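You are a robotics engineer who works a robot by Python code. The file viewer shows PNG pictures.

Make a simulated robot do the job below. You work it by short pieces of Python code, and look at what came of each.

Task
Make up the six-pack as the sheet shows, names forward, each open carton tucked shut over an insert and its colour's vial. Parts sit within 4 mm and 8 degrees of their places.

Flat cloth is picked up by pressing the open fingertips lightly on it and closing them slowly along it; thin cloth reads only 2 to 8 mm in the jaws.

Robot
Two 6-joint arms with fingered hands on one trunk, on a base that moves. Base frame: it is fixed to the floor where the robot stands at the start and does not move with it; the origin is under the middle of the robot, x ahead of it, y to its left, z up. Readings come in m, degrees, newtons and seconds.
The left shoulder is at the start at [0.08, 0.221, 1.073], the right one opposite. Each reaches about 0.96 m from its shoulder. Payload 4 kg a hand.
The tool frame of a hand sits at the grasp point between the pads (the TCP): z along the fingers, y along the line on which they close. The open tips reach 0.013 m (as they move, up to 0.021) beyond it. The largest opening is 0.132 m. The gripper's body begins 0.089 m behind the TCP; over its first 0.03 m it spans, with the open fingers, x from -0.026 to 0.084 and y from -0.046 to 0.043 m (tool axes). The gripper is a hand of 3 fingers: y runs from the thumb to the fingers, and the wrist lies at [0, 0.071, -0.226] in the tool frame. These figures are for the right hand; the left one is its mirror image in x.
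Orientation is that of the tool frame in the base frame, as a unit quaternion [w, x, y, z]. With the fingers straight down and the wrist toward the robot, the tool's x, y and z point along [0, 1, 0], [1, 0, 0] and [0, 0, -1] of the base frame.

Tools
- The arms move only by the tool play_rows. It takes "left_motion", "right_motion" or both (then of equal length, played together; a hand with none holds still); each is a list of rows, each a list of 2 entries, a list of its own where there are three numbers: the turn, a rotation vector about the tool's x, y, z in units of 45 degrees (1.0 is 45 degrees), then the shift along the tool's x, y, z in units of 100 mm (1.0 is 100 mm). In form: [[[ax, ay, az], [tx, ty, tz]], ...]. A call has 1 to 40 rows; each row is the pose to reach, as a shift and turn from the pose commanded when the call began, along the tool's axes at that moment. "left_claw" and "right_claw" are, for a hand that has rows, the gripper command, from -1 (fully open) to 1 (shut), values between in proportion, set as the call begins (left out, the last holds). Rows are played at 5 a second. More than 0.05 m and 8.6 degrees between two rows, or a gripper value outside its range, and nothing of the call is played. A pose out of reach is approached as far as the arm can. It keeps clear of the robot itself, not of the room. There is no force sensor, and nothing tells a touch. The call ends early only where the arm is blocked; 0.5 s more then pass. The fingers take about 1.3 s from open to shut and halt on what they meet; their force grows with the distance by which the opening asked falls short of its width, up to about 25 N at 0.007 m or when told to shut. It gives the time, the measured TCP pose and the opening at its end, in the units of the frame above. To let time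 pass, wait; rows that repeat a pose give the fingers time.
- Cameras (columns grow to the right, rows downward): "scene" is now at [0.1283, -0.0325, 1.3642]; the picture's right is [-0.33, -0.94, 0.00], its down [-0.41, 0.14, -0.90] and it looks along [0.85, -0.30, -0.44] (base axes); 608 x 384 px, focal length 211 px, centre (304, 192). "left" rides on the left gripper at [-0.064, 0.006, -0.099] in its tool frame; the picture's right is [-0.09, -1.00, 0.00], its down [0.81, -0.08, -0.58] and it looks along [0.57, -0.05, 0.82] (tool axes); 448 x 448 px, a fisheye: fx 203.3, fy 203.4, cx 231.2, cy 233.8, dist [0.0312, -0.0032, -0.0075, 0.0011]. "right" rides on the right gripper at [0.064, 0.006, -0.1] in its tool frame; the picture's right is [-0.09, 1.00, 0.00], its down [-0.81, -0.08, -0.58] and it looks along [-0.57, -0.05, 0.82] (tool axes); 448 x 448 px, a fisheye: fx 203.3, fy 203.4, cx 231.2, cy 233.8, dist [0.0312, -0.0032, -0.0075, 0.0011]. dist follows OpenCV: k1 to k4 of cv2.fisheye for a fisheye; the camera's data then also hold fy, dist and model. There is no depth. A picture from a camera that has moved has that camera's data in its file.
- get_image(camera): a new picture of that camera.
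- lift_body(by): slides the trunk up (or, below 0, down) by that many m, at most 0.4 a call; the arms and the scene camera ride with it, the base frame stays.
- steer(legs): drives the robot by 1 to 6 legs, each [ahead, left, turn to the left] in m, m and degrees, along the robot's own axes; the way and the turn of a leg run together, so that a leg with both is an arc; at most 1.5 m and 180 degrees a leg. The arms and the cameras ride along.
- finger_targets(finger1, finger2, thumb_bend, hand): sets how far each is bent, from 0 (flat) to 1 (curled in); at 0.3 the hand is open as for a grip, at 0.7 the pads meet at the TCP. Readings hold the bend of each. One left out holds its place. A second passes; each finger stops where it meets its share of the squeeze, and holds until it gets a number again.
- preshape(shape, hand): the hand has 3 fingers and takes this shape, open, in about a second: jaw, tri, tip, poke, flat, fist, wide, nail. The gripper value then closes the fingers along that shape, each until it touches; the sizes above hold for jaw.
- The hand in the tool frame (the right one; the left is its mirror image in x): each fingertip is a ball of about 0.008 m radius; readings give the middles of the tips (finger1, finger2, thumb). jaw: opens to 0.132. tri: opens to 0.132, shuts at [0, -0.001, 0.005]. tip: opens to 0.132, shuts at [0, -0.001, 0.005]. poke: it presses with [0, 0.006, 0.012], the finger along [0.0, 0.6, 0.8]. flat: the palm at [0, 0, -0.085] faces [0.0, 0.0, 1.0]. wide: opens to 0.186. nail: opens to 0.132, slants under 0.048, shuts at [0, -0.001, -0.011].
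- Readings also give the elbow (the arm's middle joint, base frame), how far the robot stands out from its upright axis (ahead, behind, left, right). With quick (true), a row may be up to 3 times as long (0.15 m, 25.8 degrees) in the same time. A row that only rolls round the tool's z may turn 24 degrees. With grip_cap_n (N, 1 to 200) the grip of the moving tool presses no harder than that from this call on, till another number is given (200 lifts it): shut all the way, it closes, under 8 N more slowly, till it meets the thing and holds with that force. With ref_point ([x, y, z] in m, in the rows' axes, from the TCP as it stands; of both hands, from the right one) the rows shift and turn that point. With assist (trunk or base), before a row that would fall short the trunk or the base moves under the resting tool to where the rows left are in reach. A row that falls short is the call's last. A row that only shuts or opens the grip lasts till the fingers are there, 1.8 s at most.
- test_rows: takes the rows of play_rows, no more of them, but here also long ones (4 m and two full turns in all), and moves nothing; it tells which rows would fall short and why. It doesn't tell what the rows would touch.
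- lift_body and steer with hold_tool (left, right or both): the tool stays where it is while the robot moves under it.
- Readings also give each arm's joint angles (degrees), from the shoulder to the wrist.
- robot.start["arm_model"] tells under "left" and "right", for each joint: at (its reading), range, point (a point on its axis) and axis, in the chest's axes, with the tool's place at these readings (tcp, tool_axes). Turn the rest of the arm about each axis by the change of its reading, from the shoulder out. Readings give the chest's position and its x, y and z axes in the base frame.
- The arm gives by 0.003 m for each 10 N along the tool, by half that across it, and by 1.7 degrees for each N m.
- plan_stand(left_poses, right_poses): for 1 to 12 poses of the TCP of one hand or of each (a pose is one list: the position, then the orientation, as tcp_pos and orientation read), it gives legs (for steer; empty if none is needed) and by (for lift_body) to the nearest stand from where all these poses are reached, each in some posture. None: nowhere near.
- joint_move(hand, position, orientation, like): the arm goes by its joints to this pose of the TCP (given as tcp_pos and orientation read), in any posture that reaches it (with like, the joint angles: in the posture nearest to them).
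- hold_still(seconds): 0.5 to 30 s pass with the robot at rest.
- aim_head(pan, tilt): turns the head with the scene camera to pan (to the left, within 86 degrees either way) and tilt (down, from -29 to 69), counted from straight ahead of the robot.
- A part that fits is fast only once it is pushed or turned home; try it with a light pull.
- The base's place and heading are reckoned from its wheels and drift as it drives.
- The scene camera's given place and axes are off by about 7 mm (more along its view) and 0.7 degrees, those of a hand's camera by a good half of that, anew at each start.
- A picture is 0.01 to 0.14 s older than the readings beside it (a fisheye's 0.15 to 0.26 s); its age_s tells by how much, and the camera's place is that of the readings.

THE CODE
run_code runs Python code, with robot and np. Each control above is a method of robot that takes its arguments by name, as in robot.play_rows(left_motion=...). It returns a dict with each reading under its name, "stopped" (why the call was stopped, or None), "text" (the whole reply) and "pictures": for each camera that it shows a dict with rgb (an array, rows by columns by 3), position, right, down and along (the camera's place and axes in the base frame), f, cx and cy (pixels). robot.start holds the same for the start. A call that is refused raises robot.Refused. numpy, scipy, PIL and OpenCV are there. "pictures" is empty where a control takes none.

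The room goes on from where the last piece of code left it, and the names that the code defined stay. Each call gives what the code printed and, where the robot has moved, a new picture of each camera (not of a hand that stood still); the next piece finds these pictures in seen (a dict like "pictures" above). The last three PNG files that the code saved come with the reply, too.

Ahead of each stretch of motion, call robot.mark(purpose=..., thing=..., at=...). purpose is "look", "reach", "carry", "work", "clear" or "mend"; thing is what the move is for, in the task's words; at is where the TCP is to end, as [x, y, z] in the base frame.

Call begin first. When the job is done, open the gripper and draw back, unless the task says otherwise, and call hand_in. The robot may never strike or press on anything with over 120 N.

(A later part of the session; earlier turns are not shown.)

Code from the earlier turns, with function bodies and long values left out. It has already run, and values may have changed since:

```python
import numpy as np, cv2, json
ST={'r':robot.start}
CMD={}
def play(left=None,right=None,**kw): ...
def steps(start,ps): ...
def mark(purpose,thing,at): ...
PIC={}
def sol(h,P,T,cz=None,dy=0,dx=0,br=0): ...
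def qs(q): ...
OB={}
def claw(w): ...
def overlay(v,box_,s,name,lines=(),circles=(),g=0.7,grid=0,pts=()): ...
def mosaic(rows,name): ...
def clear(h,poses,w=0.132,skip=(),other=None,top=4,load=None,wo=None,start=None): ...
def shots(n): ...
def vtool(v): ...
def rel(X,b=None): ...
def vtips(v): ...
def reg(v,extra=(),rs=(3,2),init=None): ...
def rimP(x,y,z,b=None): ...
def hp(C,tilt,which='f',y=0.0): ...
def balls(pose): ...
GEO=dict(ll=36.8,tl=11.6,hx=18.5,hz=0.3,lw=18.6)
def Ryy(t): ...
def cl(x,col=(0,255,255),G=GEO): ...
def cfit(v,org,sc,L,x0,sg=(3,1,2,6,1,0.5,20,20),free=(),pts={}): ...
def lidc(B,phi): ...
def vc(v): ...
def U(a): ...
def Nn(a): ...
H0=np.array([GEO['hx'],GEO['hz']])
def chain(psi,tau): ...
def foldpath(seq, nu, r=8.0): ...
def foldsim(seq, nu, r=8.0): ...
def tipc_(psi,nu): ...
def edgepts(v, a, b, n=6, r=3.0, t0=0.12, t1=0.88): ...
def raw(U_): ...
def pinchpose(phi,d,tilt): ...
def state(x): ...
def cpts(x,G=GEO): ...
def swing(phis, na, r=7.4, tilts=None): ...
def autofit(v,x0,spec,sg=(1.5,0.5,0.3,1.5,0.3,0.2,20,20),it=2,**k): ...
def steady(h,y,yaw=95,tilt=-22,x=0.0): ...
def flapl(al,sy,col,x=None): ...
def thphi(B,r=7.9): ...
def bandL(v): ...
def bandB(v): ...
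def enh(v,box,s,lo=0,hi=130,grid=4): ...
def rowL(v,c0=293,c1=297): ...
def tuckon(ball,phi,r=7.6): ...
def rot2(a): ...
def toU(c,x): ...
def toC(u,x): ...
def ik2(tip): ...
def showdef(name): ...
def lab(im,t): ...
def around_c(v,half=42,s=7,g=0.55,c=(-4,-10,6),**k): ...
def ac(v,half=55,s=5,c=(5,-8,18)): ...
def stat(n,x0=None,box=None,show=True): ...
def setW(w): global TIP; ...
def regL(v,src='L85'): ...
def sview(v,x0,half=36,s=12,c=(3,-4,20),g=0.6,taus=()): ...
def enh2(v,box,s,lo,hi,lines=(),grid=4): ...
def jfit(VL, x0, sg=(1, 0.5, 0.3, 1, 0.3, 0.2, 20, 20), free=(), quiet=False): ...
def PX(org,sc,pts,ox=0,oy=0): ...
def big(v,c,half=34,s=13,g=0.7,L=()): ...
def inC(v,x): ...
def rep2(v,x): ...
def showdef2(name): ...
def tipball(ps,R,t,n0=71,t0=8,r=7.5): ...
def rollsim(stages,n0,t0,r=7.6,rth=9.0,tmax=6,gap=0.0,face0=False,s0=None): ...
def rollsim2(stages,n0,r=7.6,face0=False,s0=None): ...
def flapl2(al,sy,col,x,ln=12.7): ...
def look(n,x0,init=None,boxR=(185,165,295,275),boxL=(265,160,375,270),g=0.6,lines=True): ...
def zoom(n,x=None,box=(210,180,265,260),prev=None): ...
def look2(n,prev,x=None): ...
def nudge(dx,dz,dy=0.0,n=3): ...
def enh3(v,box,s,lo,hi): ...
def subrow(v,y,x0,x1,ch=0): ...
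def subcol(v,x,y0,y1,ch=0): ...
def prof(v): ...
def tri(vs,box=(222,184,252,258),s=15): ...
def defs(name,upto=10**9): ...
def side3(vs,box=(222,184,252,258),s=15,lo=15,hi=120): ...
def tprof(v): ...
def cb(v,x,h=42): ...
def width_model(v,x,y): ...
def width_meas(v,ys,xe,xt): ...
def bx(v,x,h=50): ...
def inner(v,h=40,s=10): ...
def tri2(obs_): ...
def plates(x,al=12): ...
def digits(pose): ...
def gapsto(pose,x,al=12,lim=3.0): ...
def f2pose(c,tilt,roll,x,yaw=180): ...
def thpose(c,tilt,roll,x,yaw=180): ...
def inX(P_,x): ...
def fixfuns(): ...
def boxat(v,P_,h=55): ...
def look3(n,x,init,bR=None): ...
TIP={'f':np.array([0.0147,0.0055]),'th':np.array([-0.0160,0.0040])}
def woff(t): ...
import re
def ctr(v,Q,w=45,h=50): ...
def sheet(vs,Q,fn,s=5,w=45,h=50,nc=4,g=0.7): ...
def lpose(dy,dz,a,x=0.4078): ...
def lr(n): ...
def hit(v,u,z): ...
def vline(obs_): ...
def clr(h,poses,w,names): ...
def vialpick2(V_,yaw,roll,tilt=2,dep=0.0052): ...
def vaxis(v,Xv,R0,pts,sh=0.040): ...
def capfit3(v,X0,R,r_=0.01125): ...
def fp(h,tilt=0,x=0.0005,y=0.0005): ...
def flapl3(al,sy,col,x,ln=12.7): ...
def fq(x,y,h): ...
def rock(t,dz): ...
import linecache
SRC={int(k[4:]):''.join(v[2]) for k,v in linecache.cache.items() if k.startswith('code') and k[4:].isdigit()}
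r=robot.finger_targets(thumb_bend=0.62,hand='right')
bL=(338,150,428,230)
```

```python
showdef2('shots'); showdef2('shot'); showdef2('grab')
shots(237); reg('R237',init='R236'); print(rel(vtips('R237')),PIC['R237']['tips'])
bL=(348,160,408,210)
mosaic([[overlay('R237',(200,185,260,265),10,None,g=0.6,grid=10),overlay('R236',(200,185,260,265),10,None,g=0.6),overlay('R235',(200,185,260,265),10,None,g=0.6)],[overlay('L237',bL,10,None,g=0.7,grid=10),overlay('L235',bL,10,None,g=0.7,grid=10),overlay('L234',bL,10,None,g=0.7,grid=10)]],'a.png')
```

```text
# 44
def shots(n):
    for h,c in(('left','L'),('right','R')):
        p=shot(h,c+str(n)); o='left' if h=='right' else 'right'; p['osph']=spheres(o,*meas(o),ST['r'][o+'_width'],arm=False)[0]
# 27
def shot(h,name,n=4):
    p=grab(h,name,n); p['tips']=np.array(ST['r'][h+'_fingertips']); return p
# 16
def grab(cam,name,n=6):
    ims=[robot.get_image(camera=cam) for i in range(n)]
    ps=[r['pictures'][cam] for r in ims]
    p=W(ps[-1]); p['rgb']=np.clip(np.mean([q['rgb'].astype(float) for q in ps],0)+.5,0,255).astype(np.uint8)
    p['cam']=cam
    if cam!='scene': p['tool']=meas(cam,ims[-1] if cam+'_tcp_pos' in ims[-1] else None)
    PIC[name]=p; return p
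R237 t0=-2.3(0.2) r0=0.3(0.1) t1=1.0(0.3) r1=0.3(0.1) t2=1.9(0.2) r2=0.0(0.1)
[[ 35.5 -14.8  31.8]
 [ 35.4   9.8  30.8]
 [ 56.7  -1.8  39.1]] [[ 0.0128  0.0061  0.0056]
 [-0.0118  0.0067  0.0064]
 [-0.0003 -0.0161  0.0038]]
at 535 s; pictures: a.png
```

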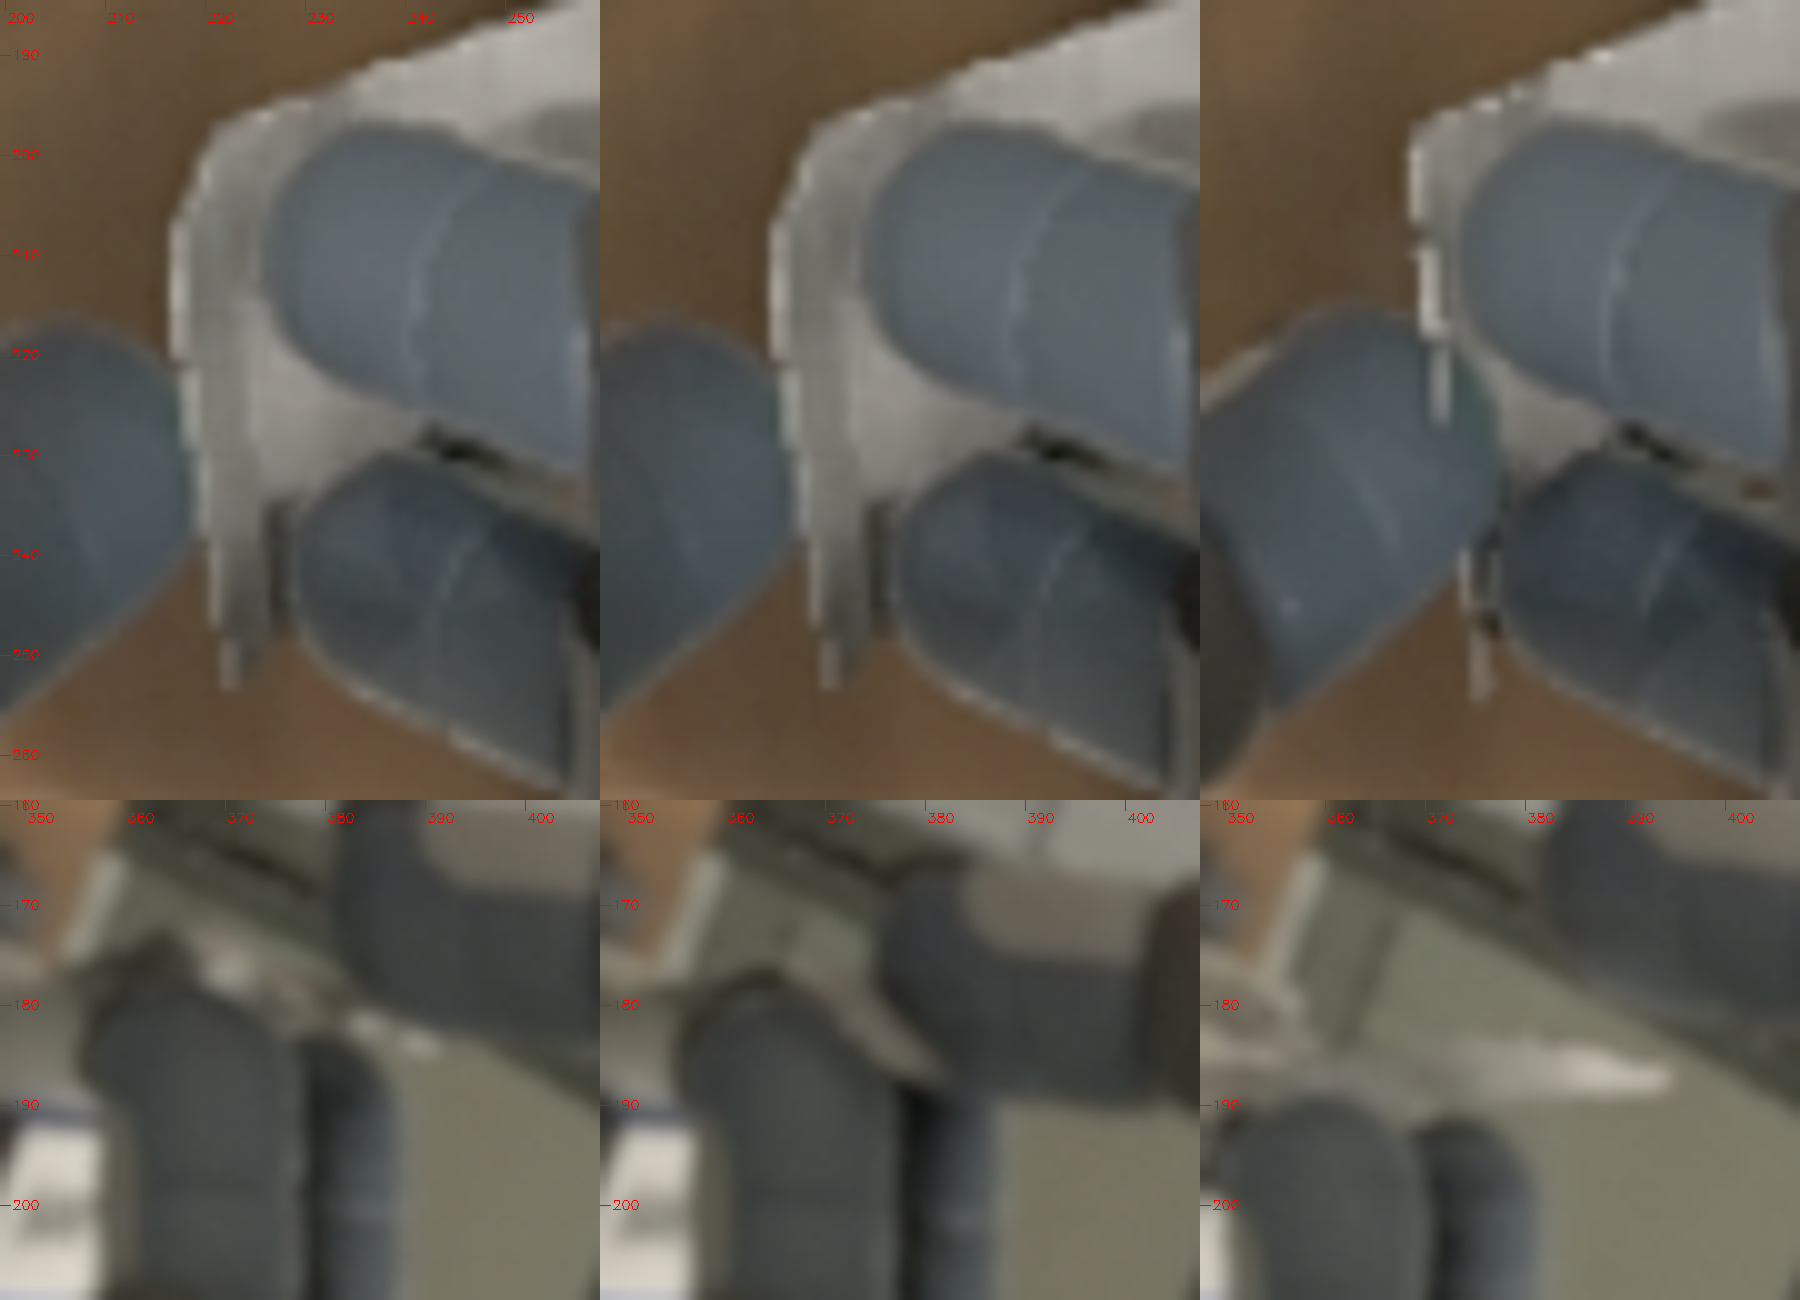

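```python
sheet(['R145','R146','R147','R148','R149','R150','R151','R152','R200','R201','R202','R204'],rimP(-0.008,0,0.012,'s3c'),'a.png',s=5,w=48,h=48)
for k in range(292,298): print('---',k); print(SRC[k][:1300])
```

```text
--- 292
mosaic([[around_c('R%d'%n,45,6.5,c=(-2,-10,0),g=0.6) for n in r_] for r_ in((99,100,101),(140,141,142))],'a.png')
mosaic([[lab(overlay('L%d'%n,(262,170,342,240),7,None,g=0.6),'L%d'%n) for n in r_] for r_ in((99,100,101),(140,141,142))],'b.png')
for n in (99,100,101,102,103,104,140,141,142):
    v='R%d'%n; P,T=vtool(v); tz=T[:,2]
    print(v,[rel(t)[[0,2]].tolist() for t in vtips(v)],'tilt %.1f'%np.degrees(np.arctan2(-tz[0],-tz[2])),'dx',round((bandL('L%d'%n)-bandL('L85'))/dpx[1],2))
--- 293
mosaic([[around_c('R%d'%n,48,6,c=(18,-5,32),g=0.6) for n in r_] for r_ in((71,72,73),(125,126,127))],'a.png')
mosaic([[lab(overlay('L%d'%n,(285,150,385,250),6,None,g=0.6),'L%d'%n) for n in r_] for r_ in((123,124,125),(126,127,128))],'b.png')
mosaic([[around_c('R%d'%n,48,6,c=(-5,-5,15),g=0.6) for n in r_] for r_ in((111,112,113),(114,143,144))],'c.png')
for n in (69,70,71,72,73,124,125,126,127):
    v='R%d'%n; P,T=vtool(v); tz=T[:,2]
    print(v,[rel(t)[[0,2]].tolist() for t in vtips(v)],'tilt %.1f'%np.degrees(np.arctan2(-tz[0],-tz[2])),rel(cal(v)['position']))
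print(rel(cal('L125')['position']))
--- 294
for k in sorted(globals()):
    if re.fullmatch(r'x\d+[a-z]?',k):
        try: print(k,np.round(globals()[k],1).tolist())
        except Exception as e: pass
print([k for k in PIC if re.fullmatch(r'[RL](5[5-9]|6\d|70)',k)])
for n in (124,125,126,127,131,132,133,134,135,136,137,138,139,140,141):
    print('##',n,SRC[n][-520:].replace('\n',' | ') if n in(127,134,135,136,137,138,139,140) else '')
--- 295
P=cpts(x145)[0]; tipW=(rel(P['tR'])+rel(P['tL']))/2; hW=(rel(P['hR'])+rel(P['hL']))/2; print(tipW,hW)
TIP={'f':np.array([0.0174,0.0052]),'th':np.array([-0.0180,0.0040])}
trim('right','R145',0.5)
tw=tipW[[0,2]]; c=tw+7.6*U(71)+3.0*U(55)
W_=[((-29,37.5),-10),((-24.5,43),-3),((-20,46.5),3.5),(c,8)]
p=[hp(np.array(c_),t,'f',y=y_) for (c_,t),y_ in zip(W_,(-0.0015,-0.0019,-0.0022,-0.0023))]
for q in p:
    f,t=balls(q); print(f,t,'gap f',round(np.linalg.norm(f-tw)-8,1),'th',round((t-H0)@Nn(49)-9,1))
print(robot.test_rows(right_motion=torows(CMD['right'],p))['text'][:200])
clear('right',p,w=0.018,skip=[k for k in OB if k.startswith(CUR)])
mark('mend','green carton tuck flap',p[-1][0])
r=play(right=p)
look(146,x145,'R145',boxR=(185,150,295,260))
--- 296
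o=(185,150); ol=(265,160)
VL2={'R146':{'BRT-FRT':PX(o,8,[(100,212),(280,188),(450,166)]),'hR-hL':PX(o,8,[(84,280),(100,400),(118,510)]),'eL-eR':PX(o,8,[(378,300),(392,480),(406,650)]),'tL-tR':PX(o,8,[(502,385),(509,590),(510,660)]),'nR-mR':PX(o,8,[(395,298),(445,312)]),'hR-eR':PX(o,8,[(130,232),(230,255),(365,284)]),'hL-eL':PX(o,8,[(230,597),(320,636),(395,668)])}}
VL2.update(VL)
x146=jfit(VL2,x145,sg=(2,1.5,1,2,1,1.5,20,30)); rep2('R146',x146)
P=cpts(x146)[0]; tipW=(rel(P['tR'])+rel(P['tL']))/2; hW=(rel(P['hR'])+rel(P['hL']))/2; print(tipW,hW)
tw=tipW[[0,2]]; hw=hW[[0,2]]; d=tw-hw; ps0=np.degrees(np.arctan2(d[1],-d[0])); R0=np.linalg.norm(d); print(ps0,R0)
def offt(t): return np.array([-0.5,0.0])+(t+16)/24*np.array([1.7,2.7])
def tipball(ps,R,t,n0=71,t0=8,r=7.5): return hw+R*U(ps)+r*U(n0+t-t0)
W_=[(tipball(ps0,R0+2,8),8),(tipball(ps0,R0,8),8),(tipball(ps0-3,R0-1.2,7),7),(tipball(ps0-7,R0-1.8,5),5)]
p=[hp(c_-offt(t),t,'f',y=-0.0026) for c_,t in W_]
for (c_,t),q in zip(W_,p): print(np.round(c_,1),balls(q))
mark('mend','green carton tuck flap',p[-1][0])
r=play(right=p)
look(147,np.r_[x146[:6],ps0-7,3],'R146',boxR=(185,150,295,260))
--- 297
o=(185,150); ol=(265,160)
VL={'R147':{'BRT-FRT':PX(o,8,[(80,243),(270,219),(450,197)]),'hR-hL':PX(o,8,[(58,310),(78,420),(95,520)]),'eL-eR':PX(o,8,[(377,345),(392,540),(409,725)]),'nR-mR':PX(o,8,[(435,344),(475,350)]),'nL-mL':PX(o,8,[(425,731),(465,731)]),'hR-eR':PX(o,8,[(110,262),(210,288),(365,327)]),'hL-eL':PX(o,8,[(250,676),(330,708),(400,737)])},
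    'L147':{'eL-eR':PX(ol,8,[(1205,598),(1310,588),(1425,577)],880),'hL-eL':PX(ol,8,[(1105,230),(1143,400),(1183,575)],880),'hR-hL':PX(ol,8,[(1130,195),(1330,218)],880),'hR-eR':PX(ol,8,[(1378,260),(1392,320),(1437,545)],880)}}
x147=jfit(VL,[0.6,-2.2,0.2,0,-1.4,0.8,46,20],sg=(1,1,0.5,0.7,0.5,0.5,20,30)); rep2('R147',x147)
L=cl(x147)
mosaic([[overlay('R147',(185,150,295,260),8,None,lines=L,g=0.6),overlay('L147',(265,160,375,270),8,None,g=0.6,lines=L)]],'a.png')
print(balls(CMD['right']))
at 535 s; pictures: a.png
```

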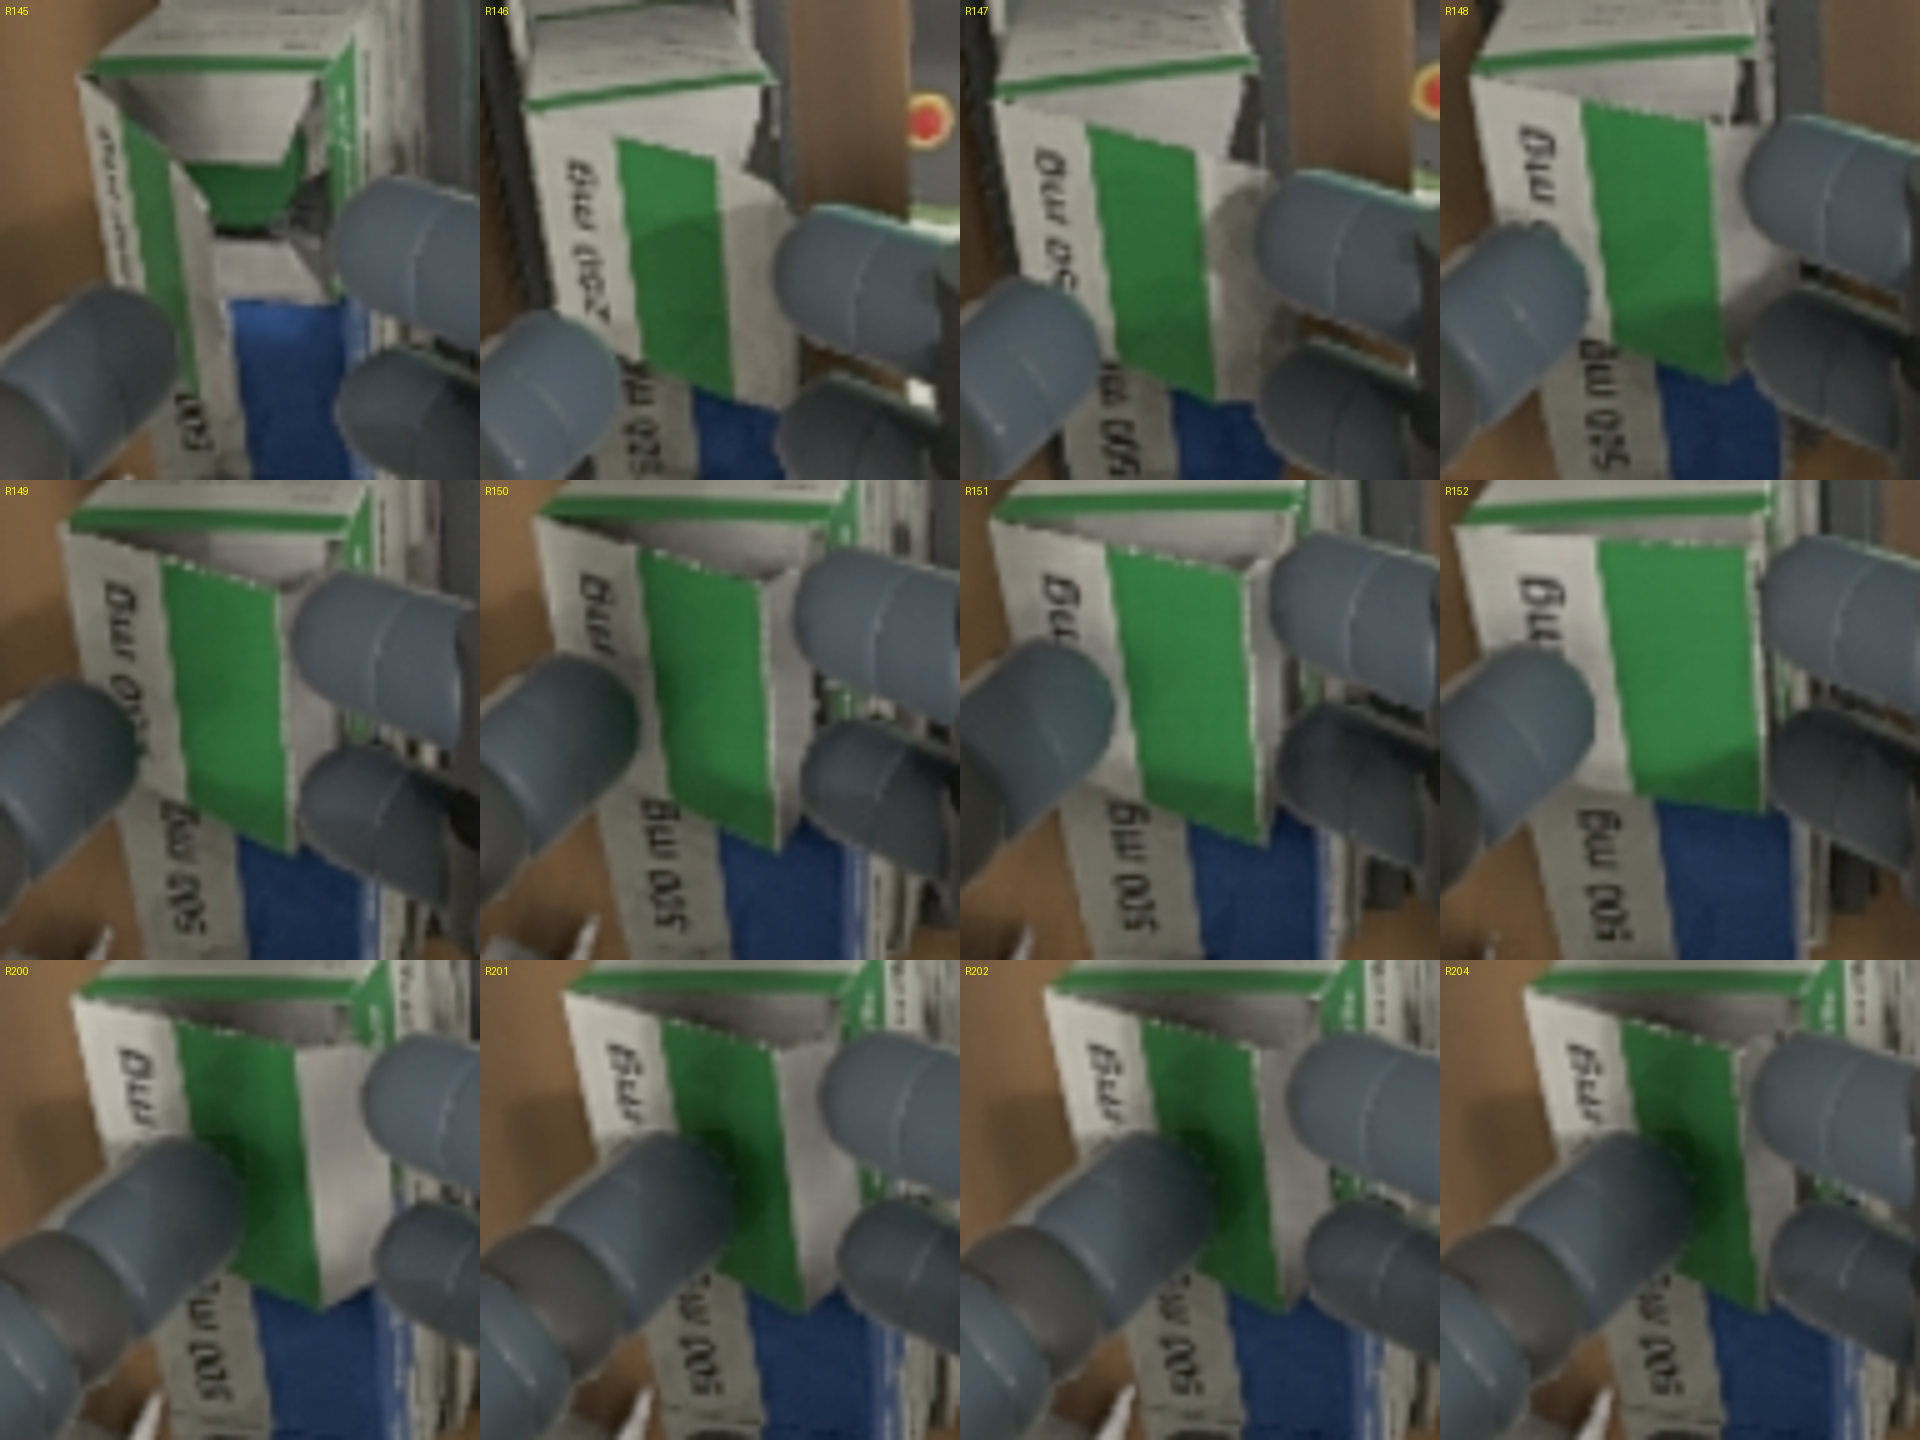

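```python
vs=[k for k in PIC if re.fullmatch(r'R\d+[a-z]?',k)]
out=[]
for v in vs:
    n=int(re.findall(r'\d+',v)[0])
    if 74<=n<=204:
        try:
            t=rel(vtips(v),'s3c')
            if t[2][2]<13.5 and abs(t[2][0])<22 and abs(t[2][1])<15: out.append(v); print(v,t[[0,2]][:,[0,2]].tolist(),end='; ')
        except Exception as e: pass
print(len(out))
sheet(out[:16],rimP(-0.004,0,0.002,'s3c'),'a.png',s=5,w=48,h=48)
if len(out)>16: sheet(out[16:32],rimP(-0.004,0,0.002,'s3c'),'b.png',s=5,w=48,h=48)
```

```text
R91 [[-23.3, 7.7], [10.8, 12.4]]; R92 [[-20.6, 9.1], [13.5, 12.2]]; R93 [[-20.5, 9.1], [14.3, 10.7]]; R94 [[-26.4, 8.0], [13.9, 9.8]]; R98 [[-27.1, 5.9], [1.8, 10.4]]; R99 [[-35.1, 4.7], [-6.5, 10.3]]; R100 [[-36.4, 7.0], [-7.4, 12.6]]; R101 [[-41.2, 4.9], [-13.5, 10.9]]; R115 [[-28.3, 15.0], [2.3, 12.3]]; R118 [[-33.0, 11.8], [-1.3, 12.5]]; R119 [[-37.6, 5.2], [-5.7, 12.7]]; R141 [[-36.5, 6.4], [-9.2, 10.0]]; R152 [[-24.2, 6.1], [12.1, 12.0]]; R153 [[-29.7, 4.5], [11.7, 10.3]]; R154 [[-29.2, 7.6], [11.4, 13.3]]; R155 [[-51.5, 4.5], [-12.1, 10.9]]; R189 [[-29.4, 1.5], [0.6, 13.0]]; R190 [[-43.4, 4.0], [-14.8, 10.2]]; R193 [[-41.2, 4.3], [-9.3, 11.0]]; 19
at 535 s; pictures: a.png, b.png
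```

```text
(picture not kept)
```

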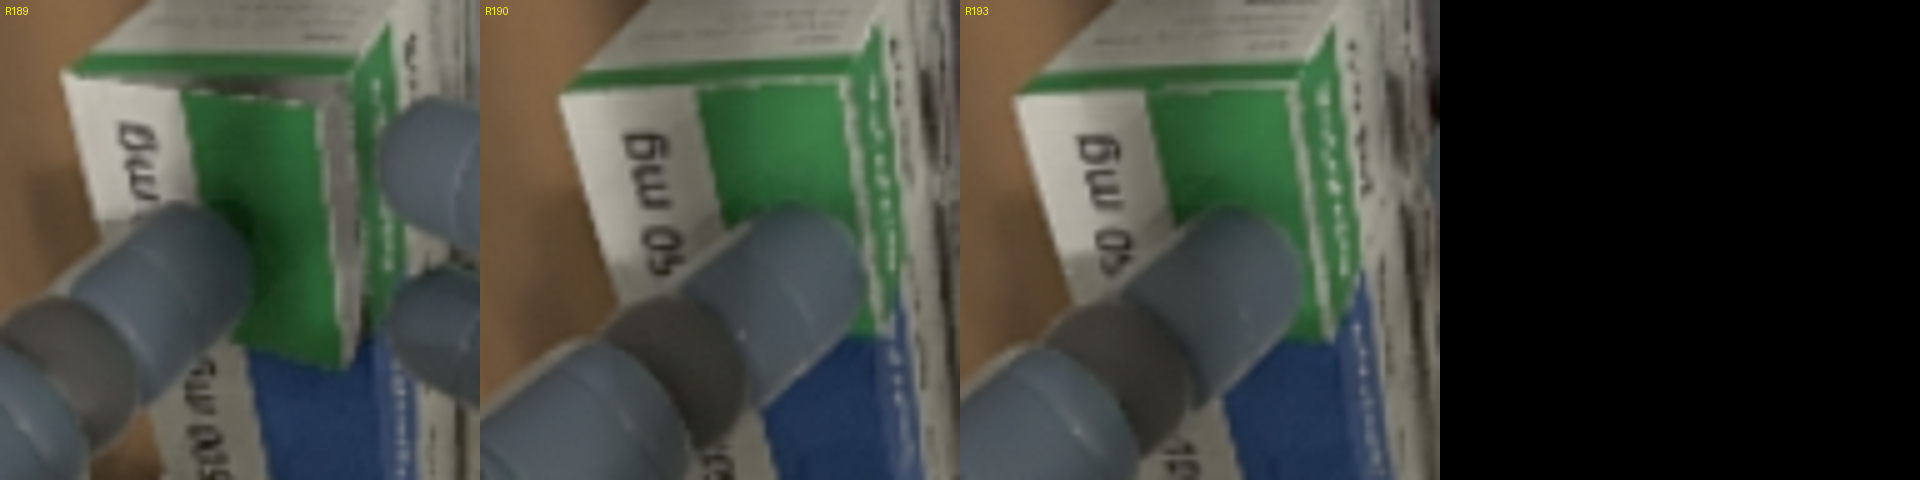

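```python
for nm in('trim','nudge','play','reg','qs','mg'): showdef2(nm)
TIP={'f':np.array([0.0064,0.006]),'th':np.array([-0.0161,0.0038])}
print('CMD balls',balls(CMD['right']),rel(CMD['right'][0]),'actual',rel(vtips('R237')))
P_,T_=vtool('R237'); print('actual tilt',np.degrees(np.arctan2(-T_[0,2],-T_[2,2])),T_.round(3))
TIP={'f':np.array([0.0147,0.0055]),'th':np.array([-0.0160,0.0040])}
for c,t in(((42,39),-15),((10,38),-8),((-9,23),-2),((-3,17.5),-2),((-3,17.5),2),((5,15),-14)):
    q=hp(c,t,'th',y=-0.002); print(c,t,qs(sol('right',*q)))
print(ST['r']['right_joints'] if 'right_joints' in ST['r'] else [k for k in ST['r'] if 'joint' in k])
```

```text
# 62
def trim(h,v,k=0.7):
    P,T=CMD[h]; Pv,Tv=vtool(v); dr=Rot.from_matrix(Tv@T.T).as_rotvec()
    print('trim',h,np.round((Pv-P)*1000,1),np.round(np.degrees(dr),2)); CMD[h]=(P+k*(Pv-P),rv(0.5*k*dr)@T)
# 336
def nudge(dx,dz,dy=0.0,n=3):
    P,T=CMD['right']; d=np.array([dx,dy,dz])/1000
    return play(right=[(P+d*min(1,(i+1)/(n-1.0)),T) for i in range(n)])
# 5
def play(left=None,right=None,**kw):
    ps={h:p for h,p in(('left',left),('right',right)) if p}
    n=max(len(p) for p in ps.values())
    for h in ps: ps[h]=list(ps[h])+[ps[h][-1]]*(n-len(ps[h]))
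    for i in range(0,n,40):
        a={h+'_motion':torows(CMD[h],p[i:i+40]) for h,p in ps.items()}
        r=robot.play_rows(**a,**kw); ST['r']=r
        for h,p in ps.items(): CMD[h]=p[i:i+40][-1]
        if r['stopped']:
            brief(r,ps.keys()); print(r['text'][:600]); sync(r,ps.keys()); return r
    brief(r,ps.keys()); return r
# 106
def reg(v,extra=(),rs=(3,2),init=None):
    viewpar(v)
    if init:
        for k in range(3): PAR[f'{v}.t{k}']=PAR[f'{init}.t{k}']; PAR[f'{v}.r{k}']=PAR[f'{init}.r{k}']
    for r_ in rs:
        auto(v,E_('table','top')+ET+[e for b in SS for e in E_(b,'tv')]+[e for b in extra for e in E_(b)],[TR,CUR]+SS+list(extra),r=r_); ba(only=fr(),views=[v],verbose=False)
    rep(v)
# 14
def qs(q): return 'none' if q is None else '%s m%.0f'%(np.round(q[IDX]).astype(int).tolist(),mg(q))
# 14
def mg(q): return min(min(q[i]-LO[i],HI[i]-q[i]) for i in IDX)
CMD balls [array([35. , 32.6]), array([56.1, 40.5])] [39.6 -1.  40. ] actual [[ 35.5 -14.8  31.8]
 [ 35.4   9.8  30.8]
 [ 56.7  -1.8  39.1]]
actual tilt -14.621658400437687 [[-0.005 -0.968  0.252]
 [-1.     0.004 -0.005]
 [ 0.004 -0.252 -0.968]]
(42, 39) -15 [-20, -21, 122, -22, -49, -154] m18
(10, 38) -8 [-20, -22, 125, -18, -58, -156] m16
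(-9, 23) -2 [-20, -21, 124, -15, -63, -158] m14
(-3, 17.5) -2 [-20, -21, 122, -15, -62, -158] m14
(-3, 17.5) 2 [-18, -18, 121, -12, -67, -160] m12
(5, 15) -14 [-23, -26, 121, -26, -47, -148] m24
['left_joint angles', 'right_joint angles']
at 535 s; pictures: none, as the robot has not moved
```

```python
off=np.array([0.3,-1.0])
Wp=[((50,39.2),-15),((40.4,39.4),-14),((30.4,41.6),-12.5),((20.5,42.0),-11),((11.5,39.8),-9),((3.5,35.3),-7),((1.0,33.2),-6)]
p=[hp(np.array(c)-off,t,'th',y=-0.001) for c,t in Wp]
for (c,t),q,ph in zip(Wp,p,(118,115,100,85,70,55,50)):
    print(ph,balls(q),{k:float(v) for k,v in gapsto(q,np.r_[np.zeros(6),ph,37],lim=5).items()})
clear('right',p,w=0.0145,skip=[k for k in OB if k.startswith(('s4','of'))],top=4)
print(steps(CMD['right'],p))
```

```text
118 [array([20.4, 30.8]), array([49.7, 40.2])] {'f1nail-lid': 5.0, 'f2nail-lid': 5.0}
115 [array([10.7, 31.5]), array([40.1, 40.4])] {'th-lid': 2.0, 'th-tuck': 0.2}
100 [array([ 0.4, 34.5]), array([30.1, 42.6])] {'th-lid': 0.9, 'th-tuck': 0.3}
85 [array([-9.7, 35.7]), array([20.2, 43. ])] {'th-lid': 0.7, 'th-tuck': 0.6}
70 [array([-18.9,  34.5]), array([11.2, 40.8])] {'th-lid': 0.8, 'thnail-lid': 4.4, 'th-tuck': 0.8}
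55 [array([-27.1,  31.1]), array([ 3.2, 36.3])] {'th-lid': 1.2, 'thnail-lid': 2.7, 'th-tuck': 1.1}
50 [array([-29.7,  29.5]), array([ 0.7, 34.2])] {'th-lid': 1.1, 'thnail-lid': 1.8, 'th-tuck': 1.1}
right rows 7 step 0.010 2.0 margin 16 dq 2 | glid 0mm r2 f; s3c 25mm r0 f; s5 25mm r0 f; s6 49mm r0 f
(np.float64(0.010334770443616983), np.float64(1.9999999999999996))
at 535 s; pictures: none, as the robot has not moved
```

```python
print(OB['glid'])
p=[hp(np.array(c)-off,t,'th',y=y) for (c,t),y in zip(Wp,(-0.001,-0.0013,-0.0015,-0.0015,-0.0015,-0.0015,-0.0015))]
mark('work','lid of the orange carton',p[-1][0])
r=play(right=p+[p[-1]],right_claw=claw(0.0145),grip_cap_n=200)
shots(238); reg('R238',init='R237'); print(PIC['R238']['tips'],rel(vtips('R238')))
x0=[0,0,0,0,0,0,50,37]
bR=(170,160,290,280); bL=(300,150,420,270)
mosaic([[overlay('R238',bR,7,None,cl(x0),vc('R238'),g=0.6,grid=20),overlay('R238',bR,7,None,g=0.6)],[overlay('L238',bL,7,None,g=0.7,grid=10),overlay('L237',bL,7,None,g=0.7,grid=10)]],'a.png')
```

```text
(array([ 0.4002, -0.1015,  0.9102]), array([[1., 0., 0.],
       [0., 1., 0.],
       [0., 0., 1.]]), array([0.012, 0.019, 0.014]))
t 536.5 stopped None chest [0.2786, -0.0046, 1.4713]
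  right [ 0.3924 -0.1411  0.9315] err mm [-1.2 -2.2  0.2] deg 0.4 w 0.0143 q [-20.7, -22.9, 0.0, 125.5, -16.9, -59.5, -156.3]
R238 t0=-3.7(0.3) r0=0.4(0.1) t1=0.6(0.3) r1=0.1(0.1) t2=1.5(0.2) r2=0.2(0.1)
[[ 0.0114  0.0158  0.0054]
 [-0.0123  0.0144  0.0043]
 [ 0.0002 -0.0173  0.0037]] [[-29.1 -13.7  28.2]
 [-27.6  10.   29.4]
 [  3.8  -2.8  33.3]]
at 537 s; pictures: scene, right, a.png
```

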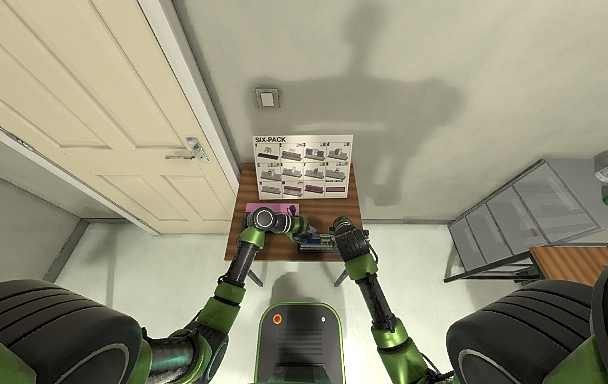

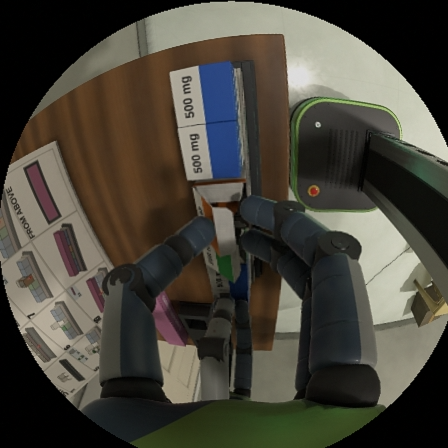

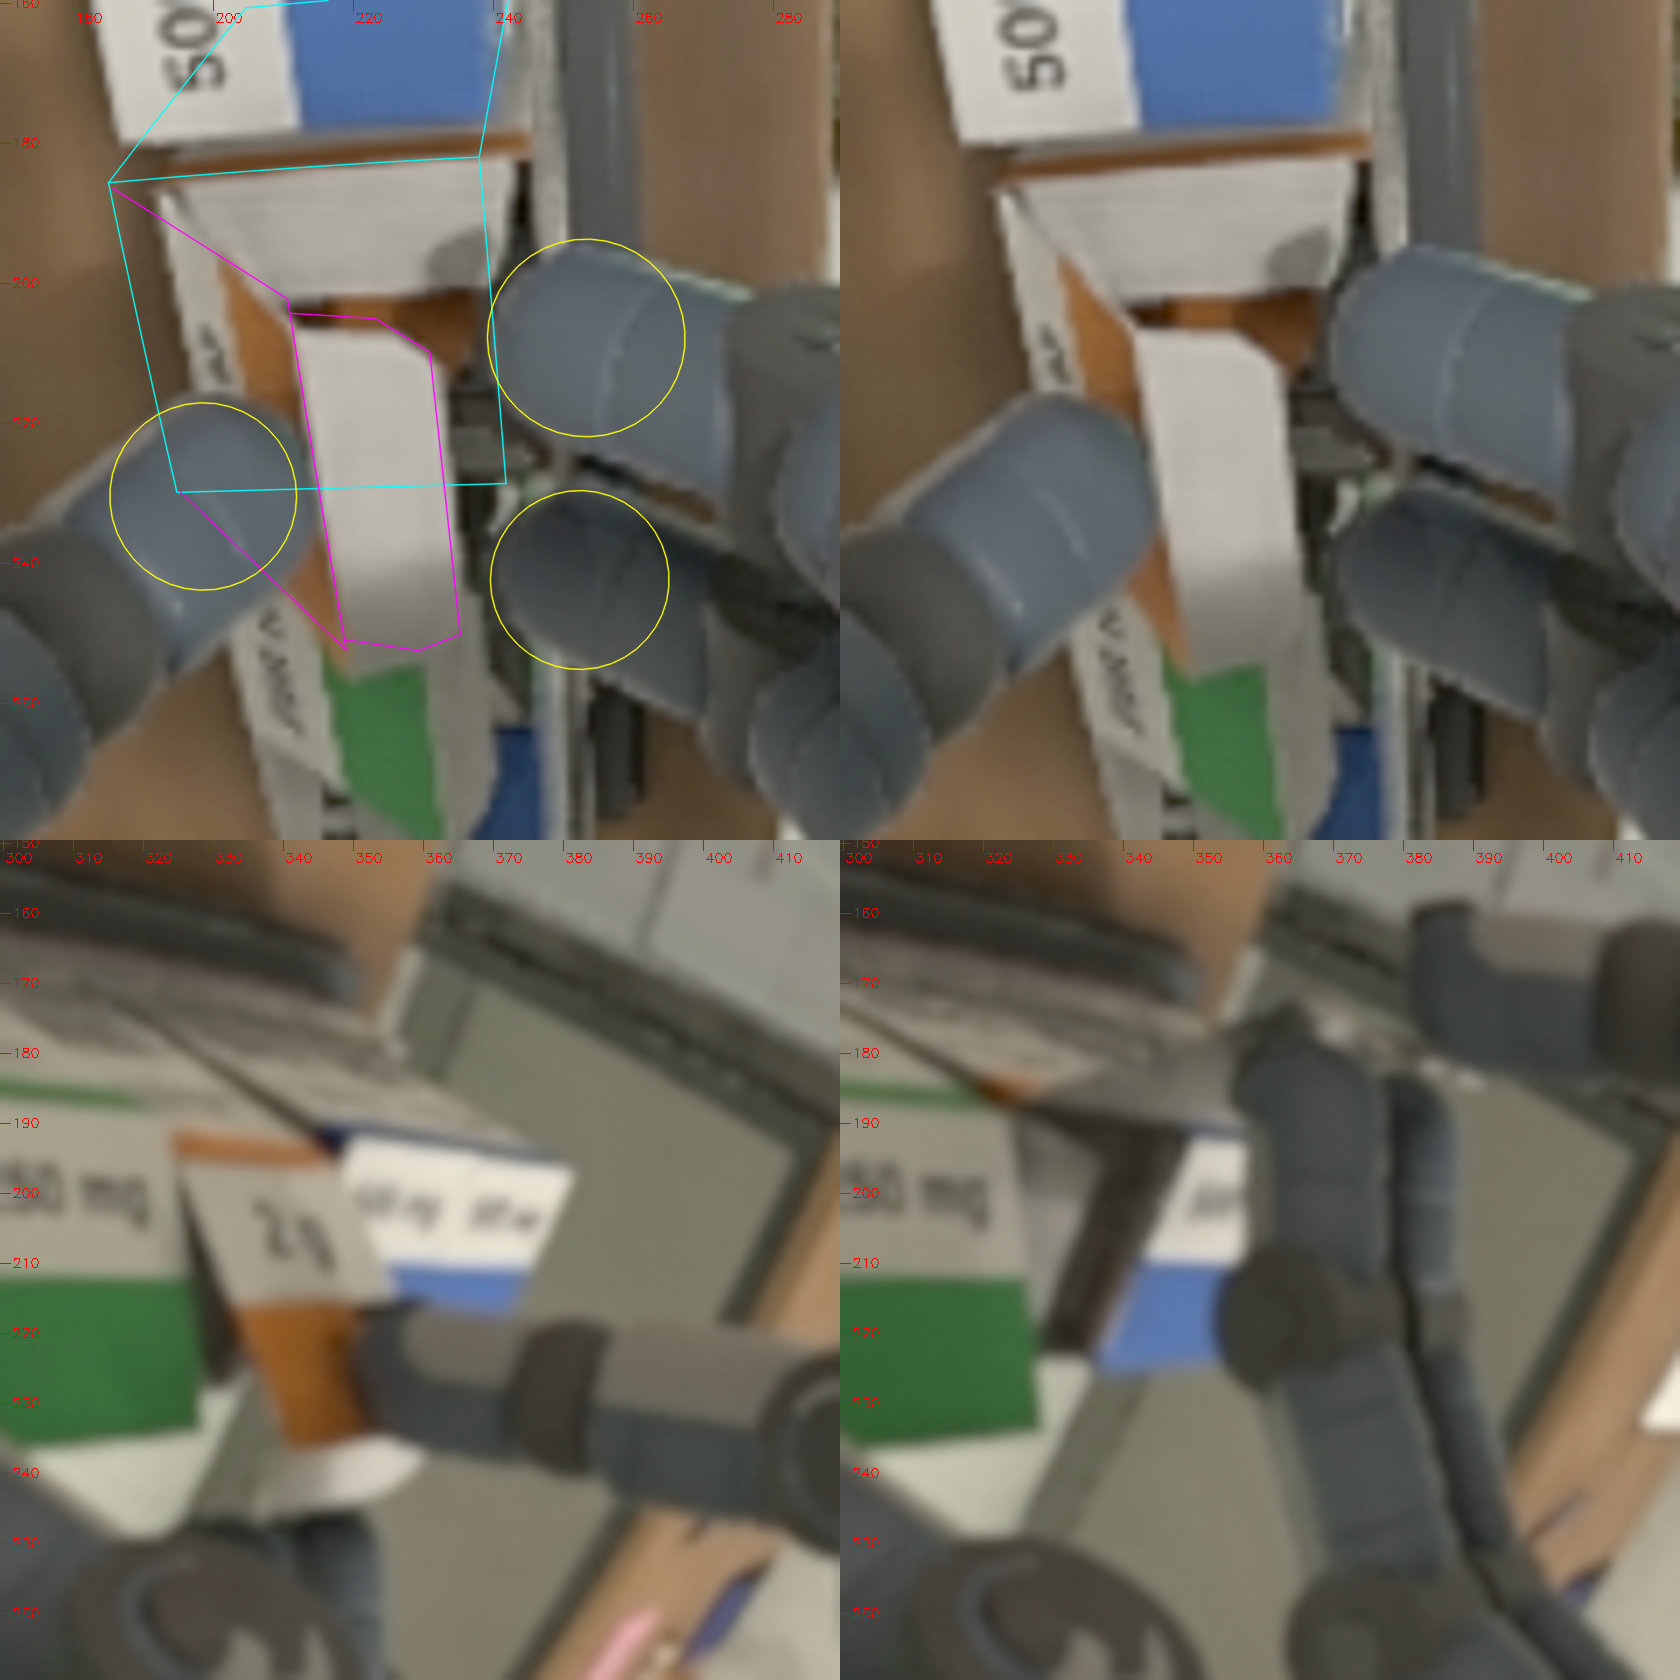

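```python
for nm in('jfit','_cp','flapl3','plates','rep2','inX','inC'): showdef2(nm)
o=(170,160); ol=(300,150)
VL={'R238':{'BRT-FRT':PX(o,7,[(1010,186),(1180,172),(1350,159)],840),'eL-eR':PX(o,7,[(1137,345),(1160,480),(1187,640)],840),'tL-tR':PX(o,7,[(1282,385),(1294,500),(1304,610)],840),'nR-mR':PX(o,7,[(1150,328),(1215,331)],840),'hR-eR':PX(o,7,[(1030,220),(1080,272),(1125,320)],840),'hR-hL':PX(o,7,[(1005,215),(1025,310),(1040,380)],840)}}
x238=jfit(VL,[-5,0,1,-4,0,0,58,37],sg=(3,1,1,3,1,1,20,30)); rep2('R238',x238)
Lf=[l for a,c in((15,(255,0,0)),(35,(0,255,0))) for sy in(-1,) for l in flapl3(a,sy,c,x238)]
bR=(180,170,260,260)
mosaic([[overlay('R238',bR,10,None,cl(x238)+Lf,g=0.6,grid=20),overlay('L238',(305,170,385,260),10,None,cl(x238),g=0.7)]],'a.png')
```

```text
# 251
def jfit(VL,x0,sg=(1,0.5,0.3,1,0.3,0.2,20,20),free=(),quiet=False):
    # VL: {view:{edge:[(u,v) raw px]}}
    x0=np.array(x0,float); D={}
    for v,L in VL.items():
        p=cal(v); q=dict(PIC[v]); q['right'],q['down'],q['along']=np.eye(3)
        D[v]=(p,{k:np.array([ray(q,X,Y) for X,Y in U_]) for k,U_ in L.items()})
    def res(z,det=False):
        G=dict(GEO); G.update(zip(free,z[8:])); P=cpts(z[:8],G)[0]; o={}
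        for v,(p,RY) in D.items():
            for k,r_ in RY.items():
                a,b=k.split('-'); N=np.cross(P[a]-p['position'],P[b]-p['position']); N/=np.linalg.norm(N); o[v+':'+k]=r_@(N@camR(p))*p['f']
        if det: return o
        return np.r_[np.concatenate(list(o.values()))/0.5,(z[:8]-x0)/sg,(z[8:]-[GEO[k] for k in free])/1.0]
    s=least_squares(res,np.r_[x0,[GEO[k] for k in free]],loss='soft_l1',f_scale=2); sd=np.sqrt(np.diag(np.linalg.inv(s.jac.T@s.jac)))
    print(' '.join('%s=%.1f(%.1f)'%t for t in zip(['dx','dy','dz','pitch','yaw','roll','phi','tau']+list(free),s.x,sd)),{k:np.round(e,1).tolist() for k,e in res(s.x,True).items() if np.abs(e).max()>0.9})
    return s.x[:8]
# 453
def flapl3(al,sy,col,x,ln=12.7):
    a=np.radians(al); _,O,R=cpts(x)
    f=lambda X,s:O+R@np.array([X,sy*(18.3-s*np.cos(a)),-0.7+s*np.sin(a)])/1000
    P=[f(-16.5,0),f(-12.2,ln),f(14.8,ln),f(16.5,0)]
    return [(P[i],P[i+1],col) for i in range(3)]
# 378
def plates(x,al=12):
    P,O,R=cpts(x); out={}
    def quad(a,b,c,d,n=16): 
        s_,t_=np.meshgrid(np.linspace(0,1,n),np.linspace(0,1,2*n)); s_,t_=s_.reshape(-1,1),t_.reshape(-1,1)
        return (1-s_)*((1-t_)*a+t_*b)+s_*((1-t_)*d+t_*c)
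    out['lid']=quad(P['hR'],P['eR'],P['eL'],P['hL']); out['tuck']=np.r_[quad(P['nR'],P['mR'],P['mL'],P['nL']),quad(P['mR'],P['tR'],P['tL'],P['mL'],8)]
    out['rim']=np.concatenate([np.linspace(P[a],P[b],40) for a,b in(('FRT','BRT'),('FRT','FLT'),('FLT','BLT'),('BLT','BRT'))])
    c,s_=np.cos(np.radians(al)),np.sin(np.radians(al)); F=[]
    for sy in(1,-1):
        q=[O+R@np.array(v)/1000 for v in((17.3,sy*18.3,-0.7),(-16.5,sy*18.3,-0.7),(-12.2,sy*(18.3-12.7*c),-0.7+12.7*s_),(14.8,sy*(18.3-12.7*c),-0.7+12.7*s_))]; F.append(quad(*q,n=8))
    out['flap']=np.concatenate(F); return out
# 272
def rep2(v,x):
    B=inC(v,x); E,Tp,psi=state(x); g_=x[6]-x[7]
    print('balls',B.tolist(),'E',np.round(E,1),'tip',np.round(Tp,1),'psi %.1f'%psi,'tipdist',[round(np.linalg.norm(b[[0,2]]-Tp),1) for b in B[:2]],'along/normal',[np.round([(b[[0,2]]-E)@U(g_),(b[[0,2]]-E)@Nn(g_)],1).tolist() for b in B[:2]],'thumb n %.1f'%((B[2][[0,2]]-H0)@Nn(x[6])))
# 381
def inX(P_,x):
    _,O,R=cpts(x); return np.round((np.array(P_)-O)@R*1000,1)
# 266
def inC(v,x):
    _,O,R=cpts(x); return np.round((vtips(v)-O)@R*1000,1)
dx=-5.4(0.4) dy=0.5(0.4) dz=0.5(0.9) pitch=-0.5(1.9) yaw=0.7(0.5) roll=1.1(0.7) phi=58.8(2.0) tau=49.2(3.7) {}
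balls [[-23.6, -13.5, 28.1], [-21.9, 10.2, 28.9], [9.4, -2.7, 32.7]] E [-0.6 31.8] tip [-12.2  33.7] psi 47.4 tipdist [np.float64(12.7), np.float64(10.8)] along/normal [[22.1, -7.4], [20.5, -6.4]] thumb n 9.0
at 537 s; pictures: a.png
```

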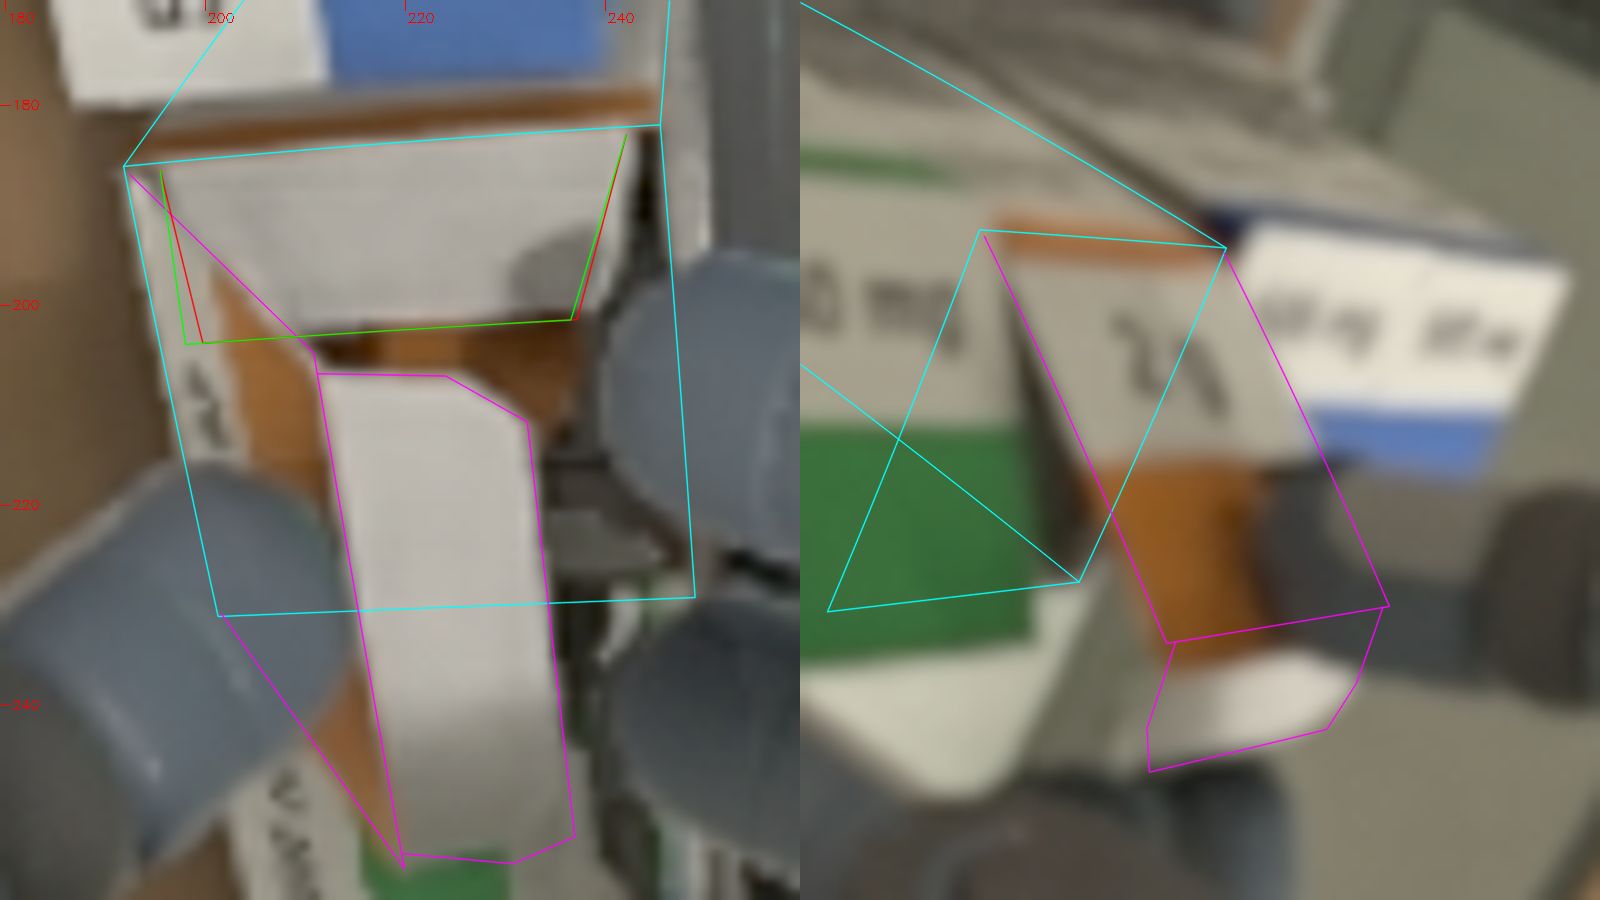

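```python
TIP={'f':np.array([0.0151,0.0049]),'th':np.array([-0.0173,0.0037])}
off=rel(vtips('R238'))[2][[0,2]]-balls(CMD['right'])[1]; print(off)
Wp=[((0.8,29.9),-4),((-0.8,26.9),-2),((-1.9,23.8),-0.5),((-2.4,21.2),0.5),((-2.7,19.6),1)]
offs=[off,off,off*[0.9,0.8],off*[0.8,0.6],off*[0.7,0.5]]
p=[hp(np.array(c)-o_,t,'th',y=-0.0015) for (c,t),o_ in zip(Wp,offs)]
print([qs(sol('right',*q)) for q in p[-1:]])
mark('work','lid of the orange carton',p[-1][0])
r=play(right=p+[p[-1]])
shots(239); reg('R239',init='R238'); print(PIC['R239']['tips'],rel(vtips('R239')))
x0=[0,0,0,0,0,0,24,47]
bR=(170,160,290,280); bL=(290,160,410,280)
mosaic([[overlay('R239',bR,7,None,cl(x0),vc('R239'),g=0.6,grid=20),overlay('R239',bR,7,None,g=0.6)],[overlay('L239',bL,7,None,cl(x0),g=0.7,grid=10),overlay('L239',bL,7,None,g=0.7)]],'a.png')
```

```text
[ 1.8 -1.3]
['[-19, -19, 122, -13, -66, -160] m12']
t 538.3 stopped None chest [0.278, -0.0042, 1.4704]
  right [ 0.3912 -0.1391  0.9283] err mm [ 3.2 -0.2  9.3] deg 1.0 w 0.0143 q [-18.9, -19.3, 0.0, 123.7, -12.9, -66.5, -159.8]
R239 t0=-2.5(0.2) r0=0.2(0.1) t1=-1.1(0.3) r1=0.3(0.1) t2=1.1(0.2) r2=-0.4(0.1)
[[ 0.0114  0.0158  0.0054]
 [-0.0123  0.0144  0.0043]
 [ 0.0001 -0.0162  0.0041]] [[-31.1 -13.6  26.9]
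 [-29.7  10.1  28. ]
 [  0.9  -2.2  28.3]]
at 538 s; pictures: scene, right, a.png
```

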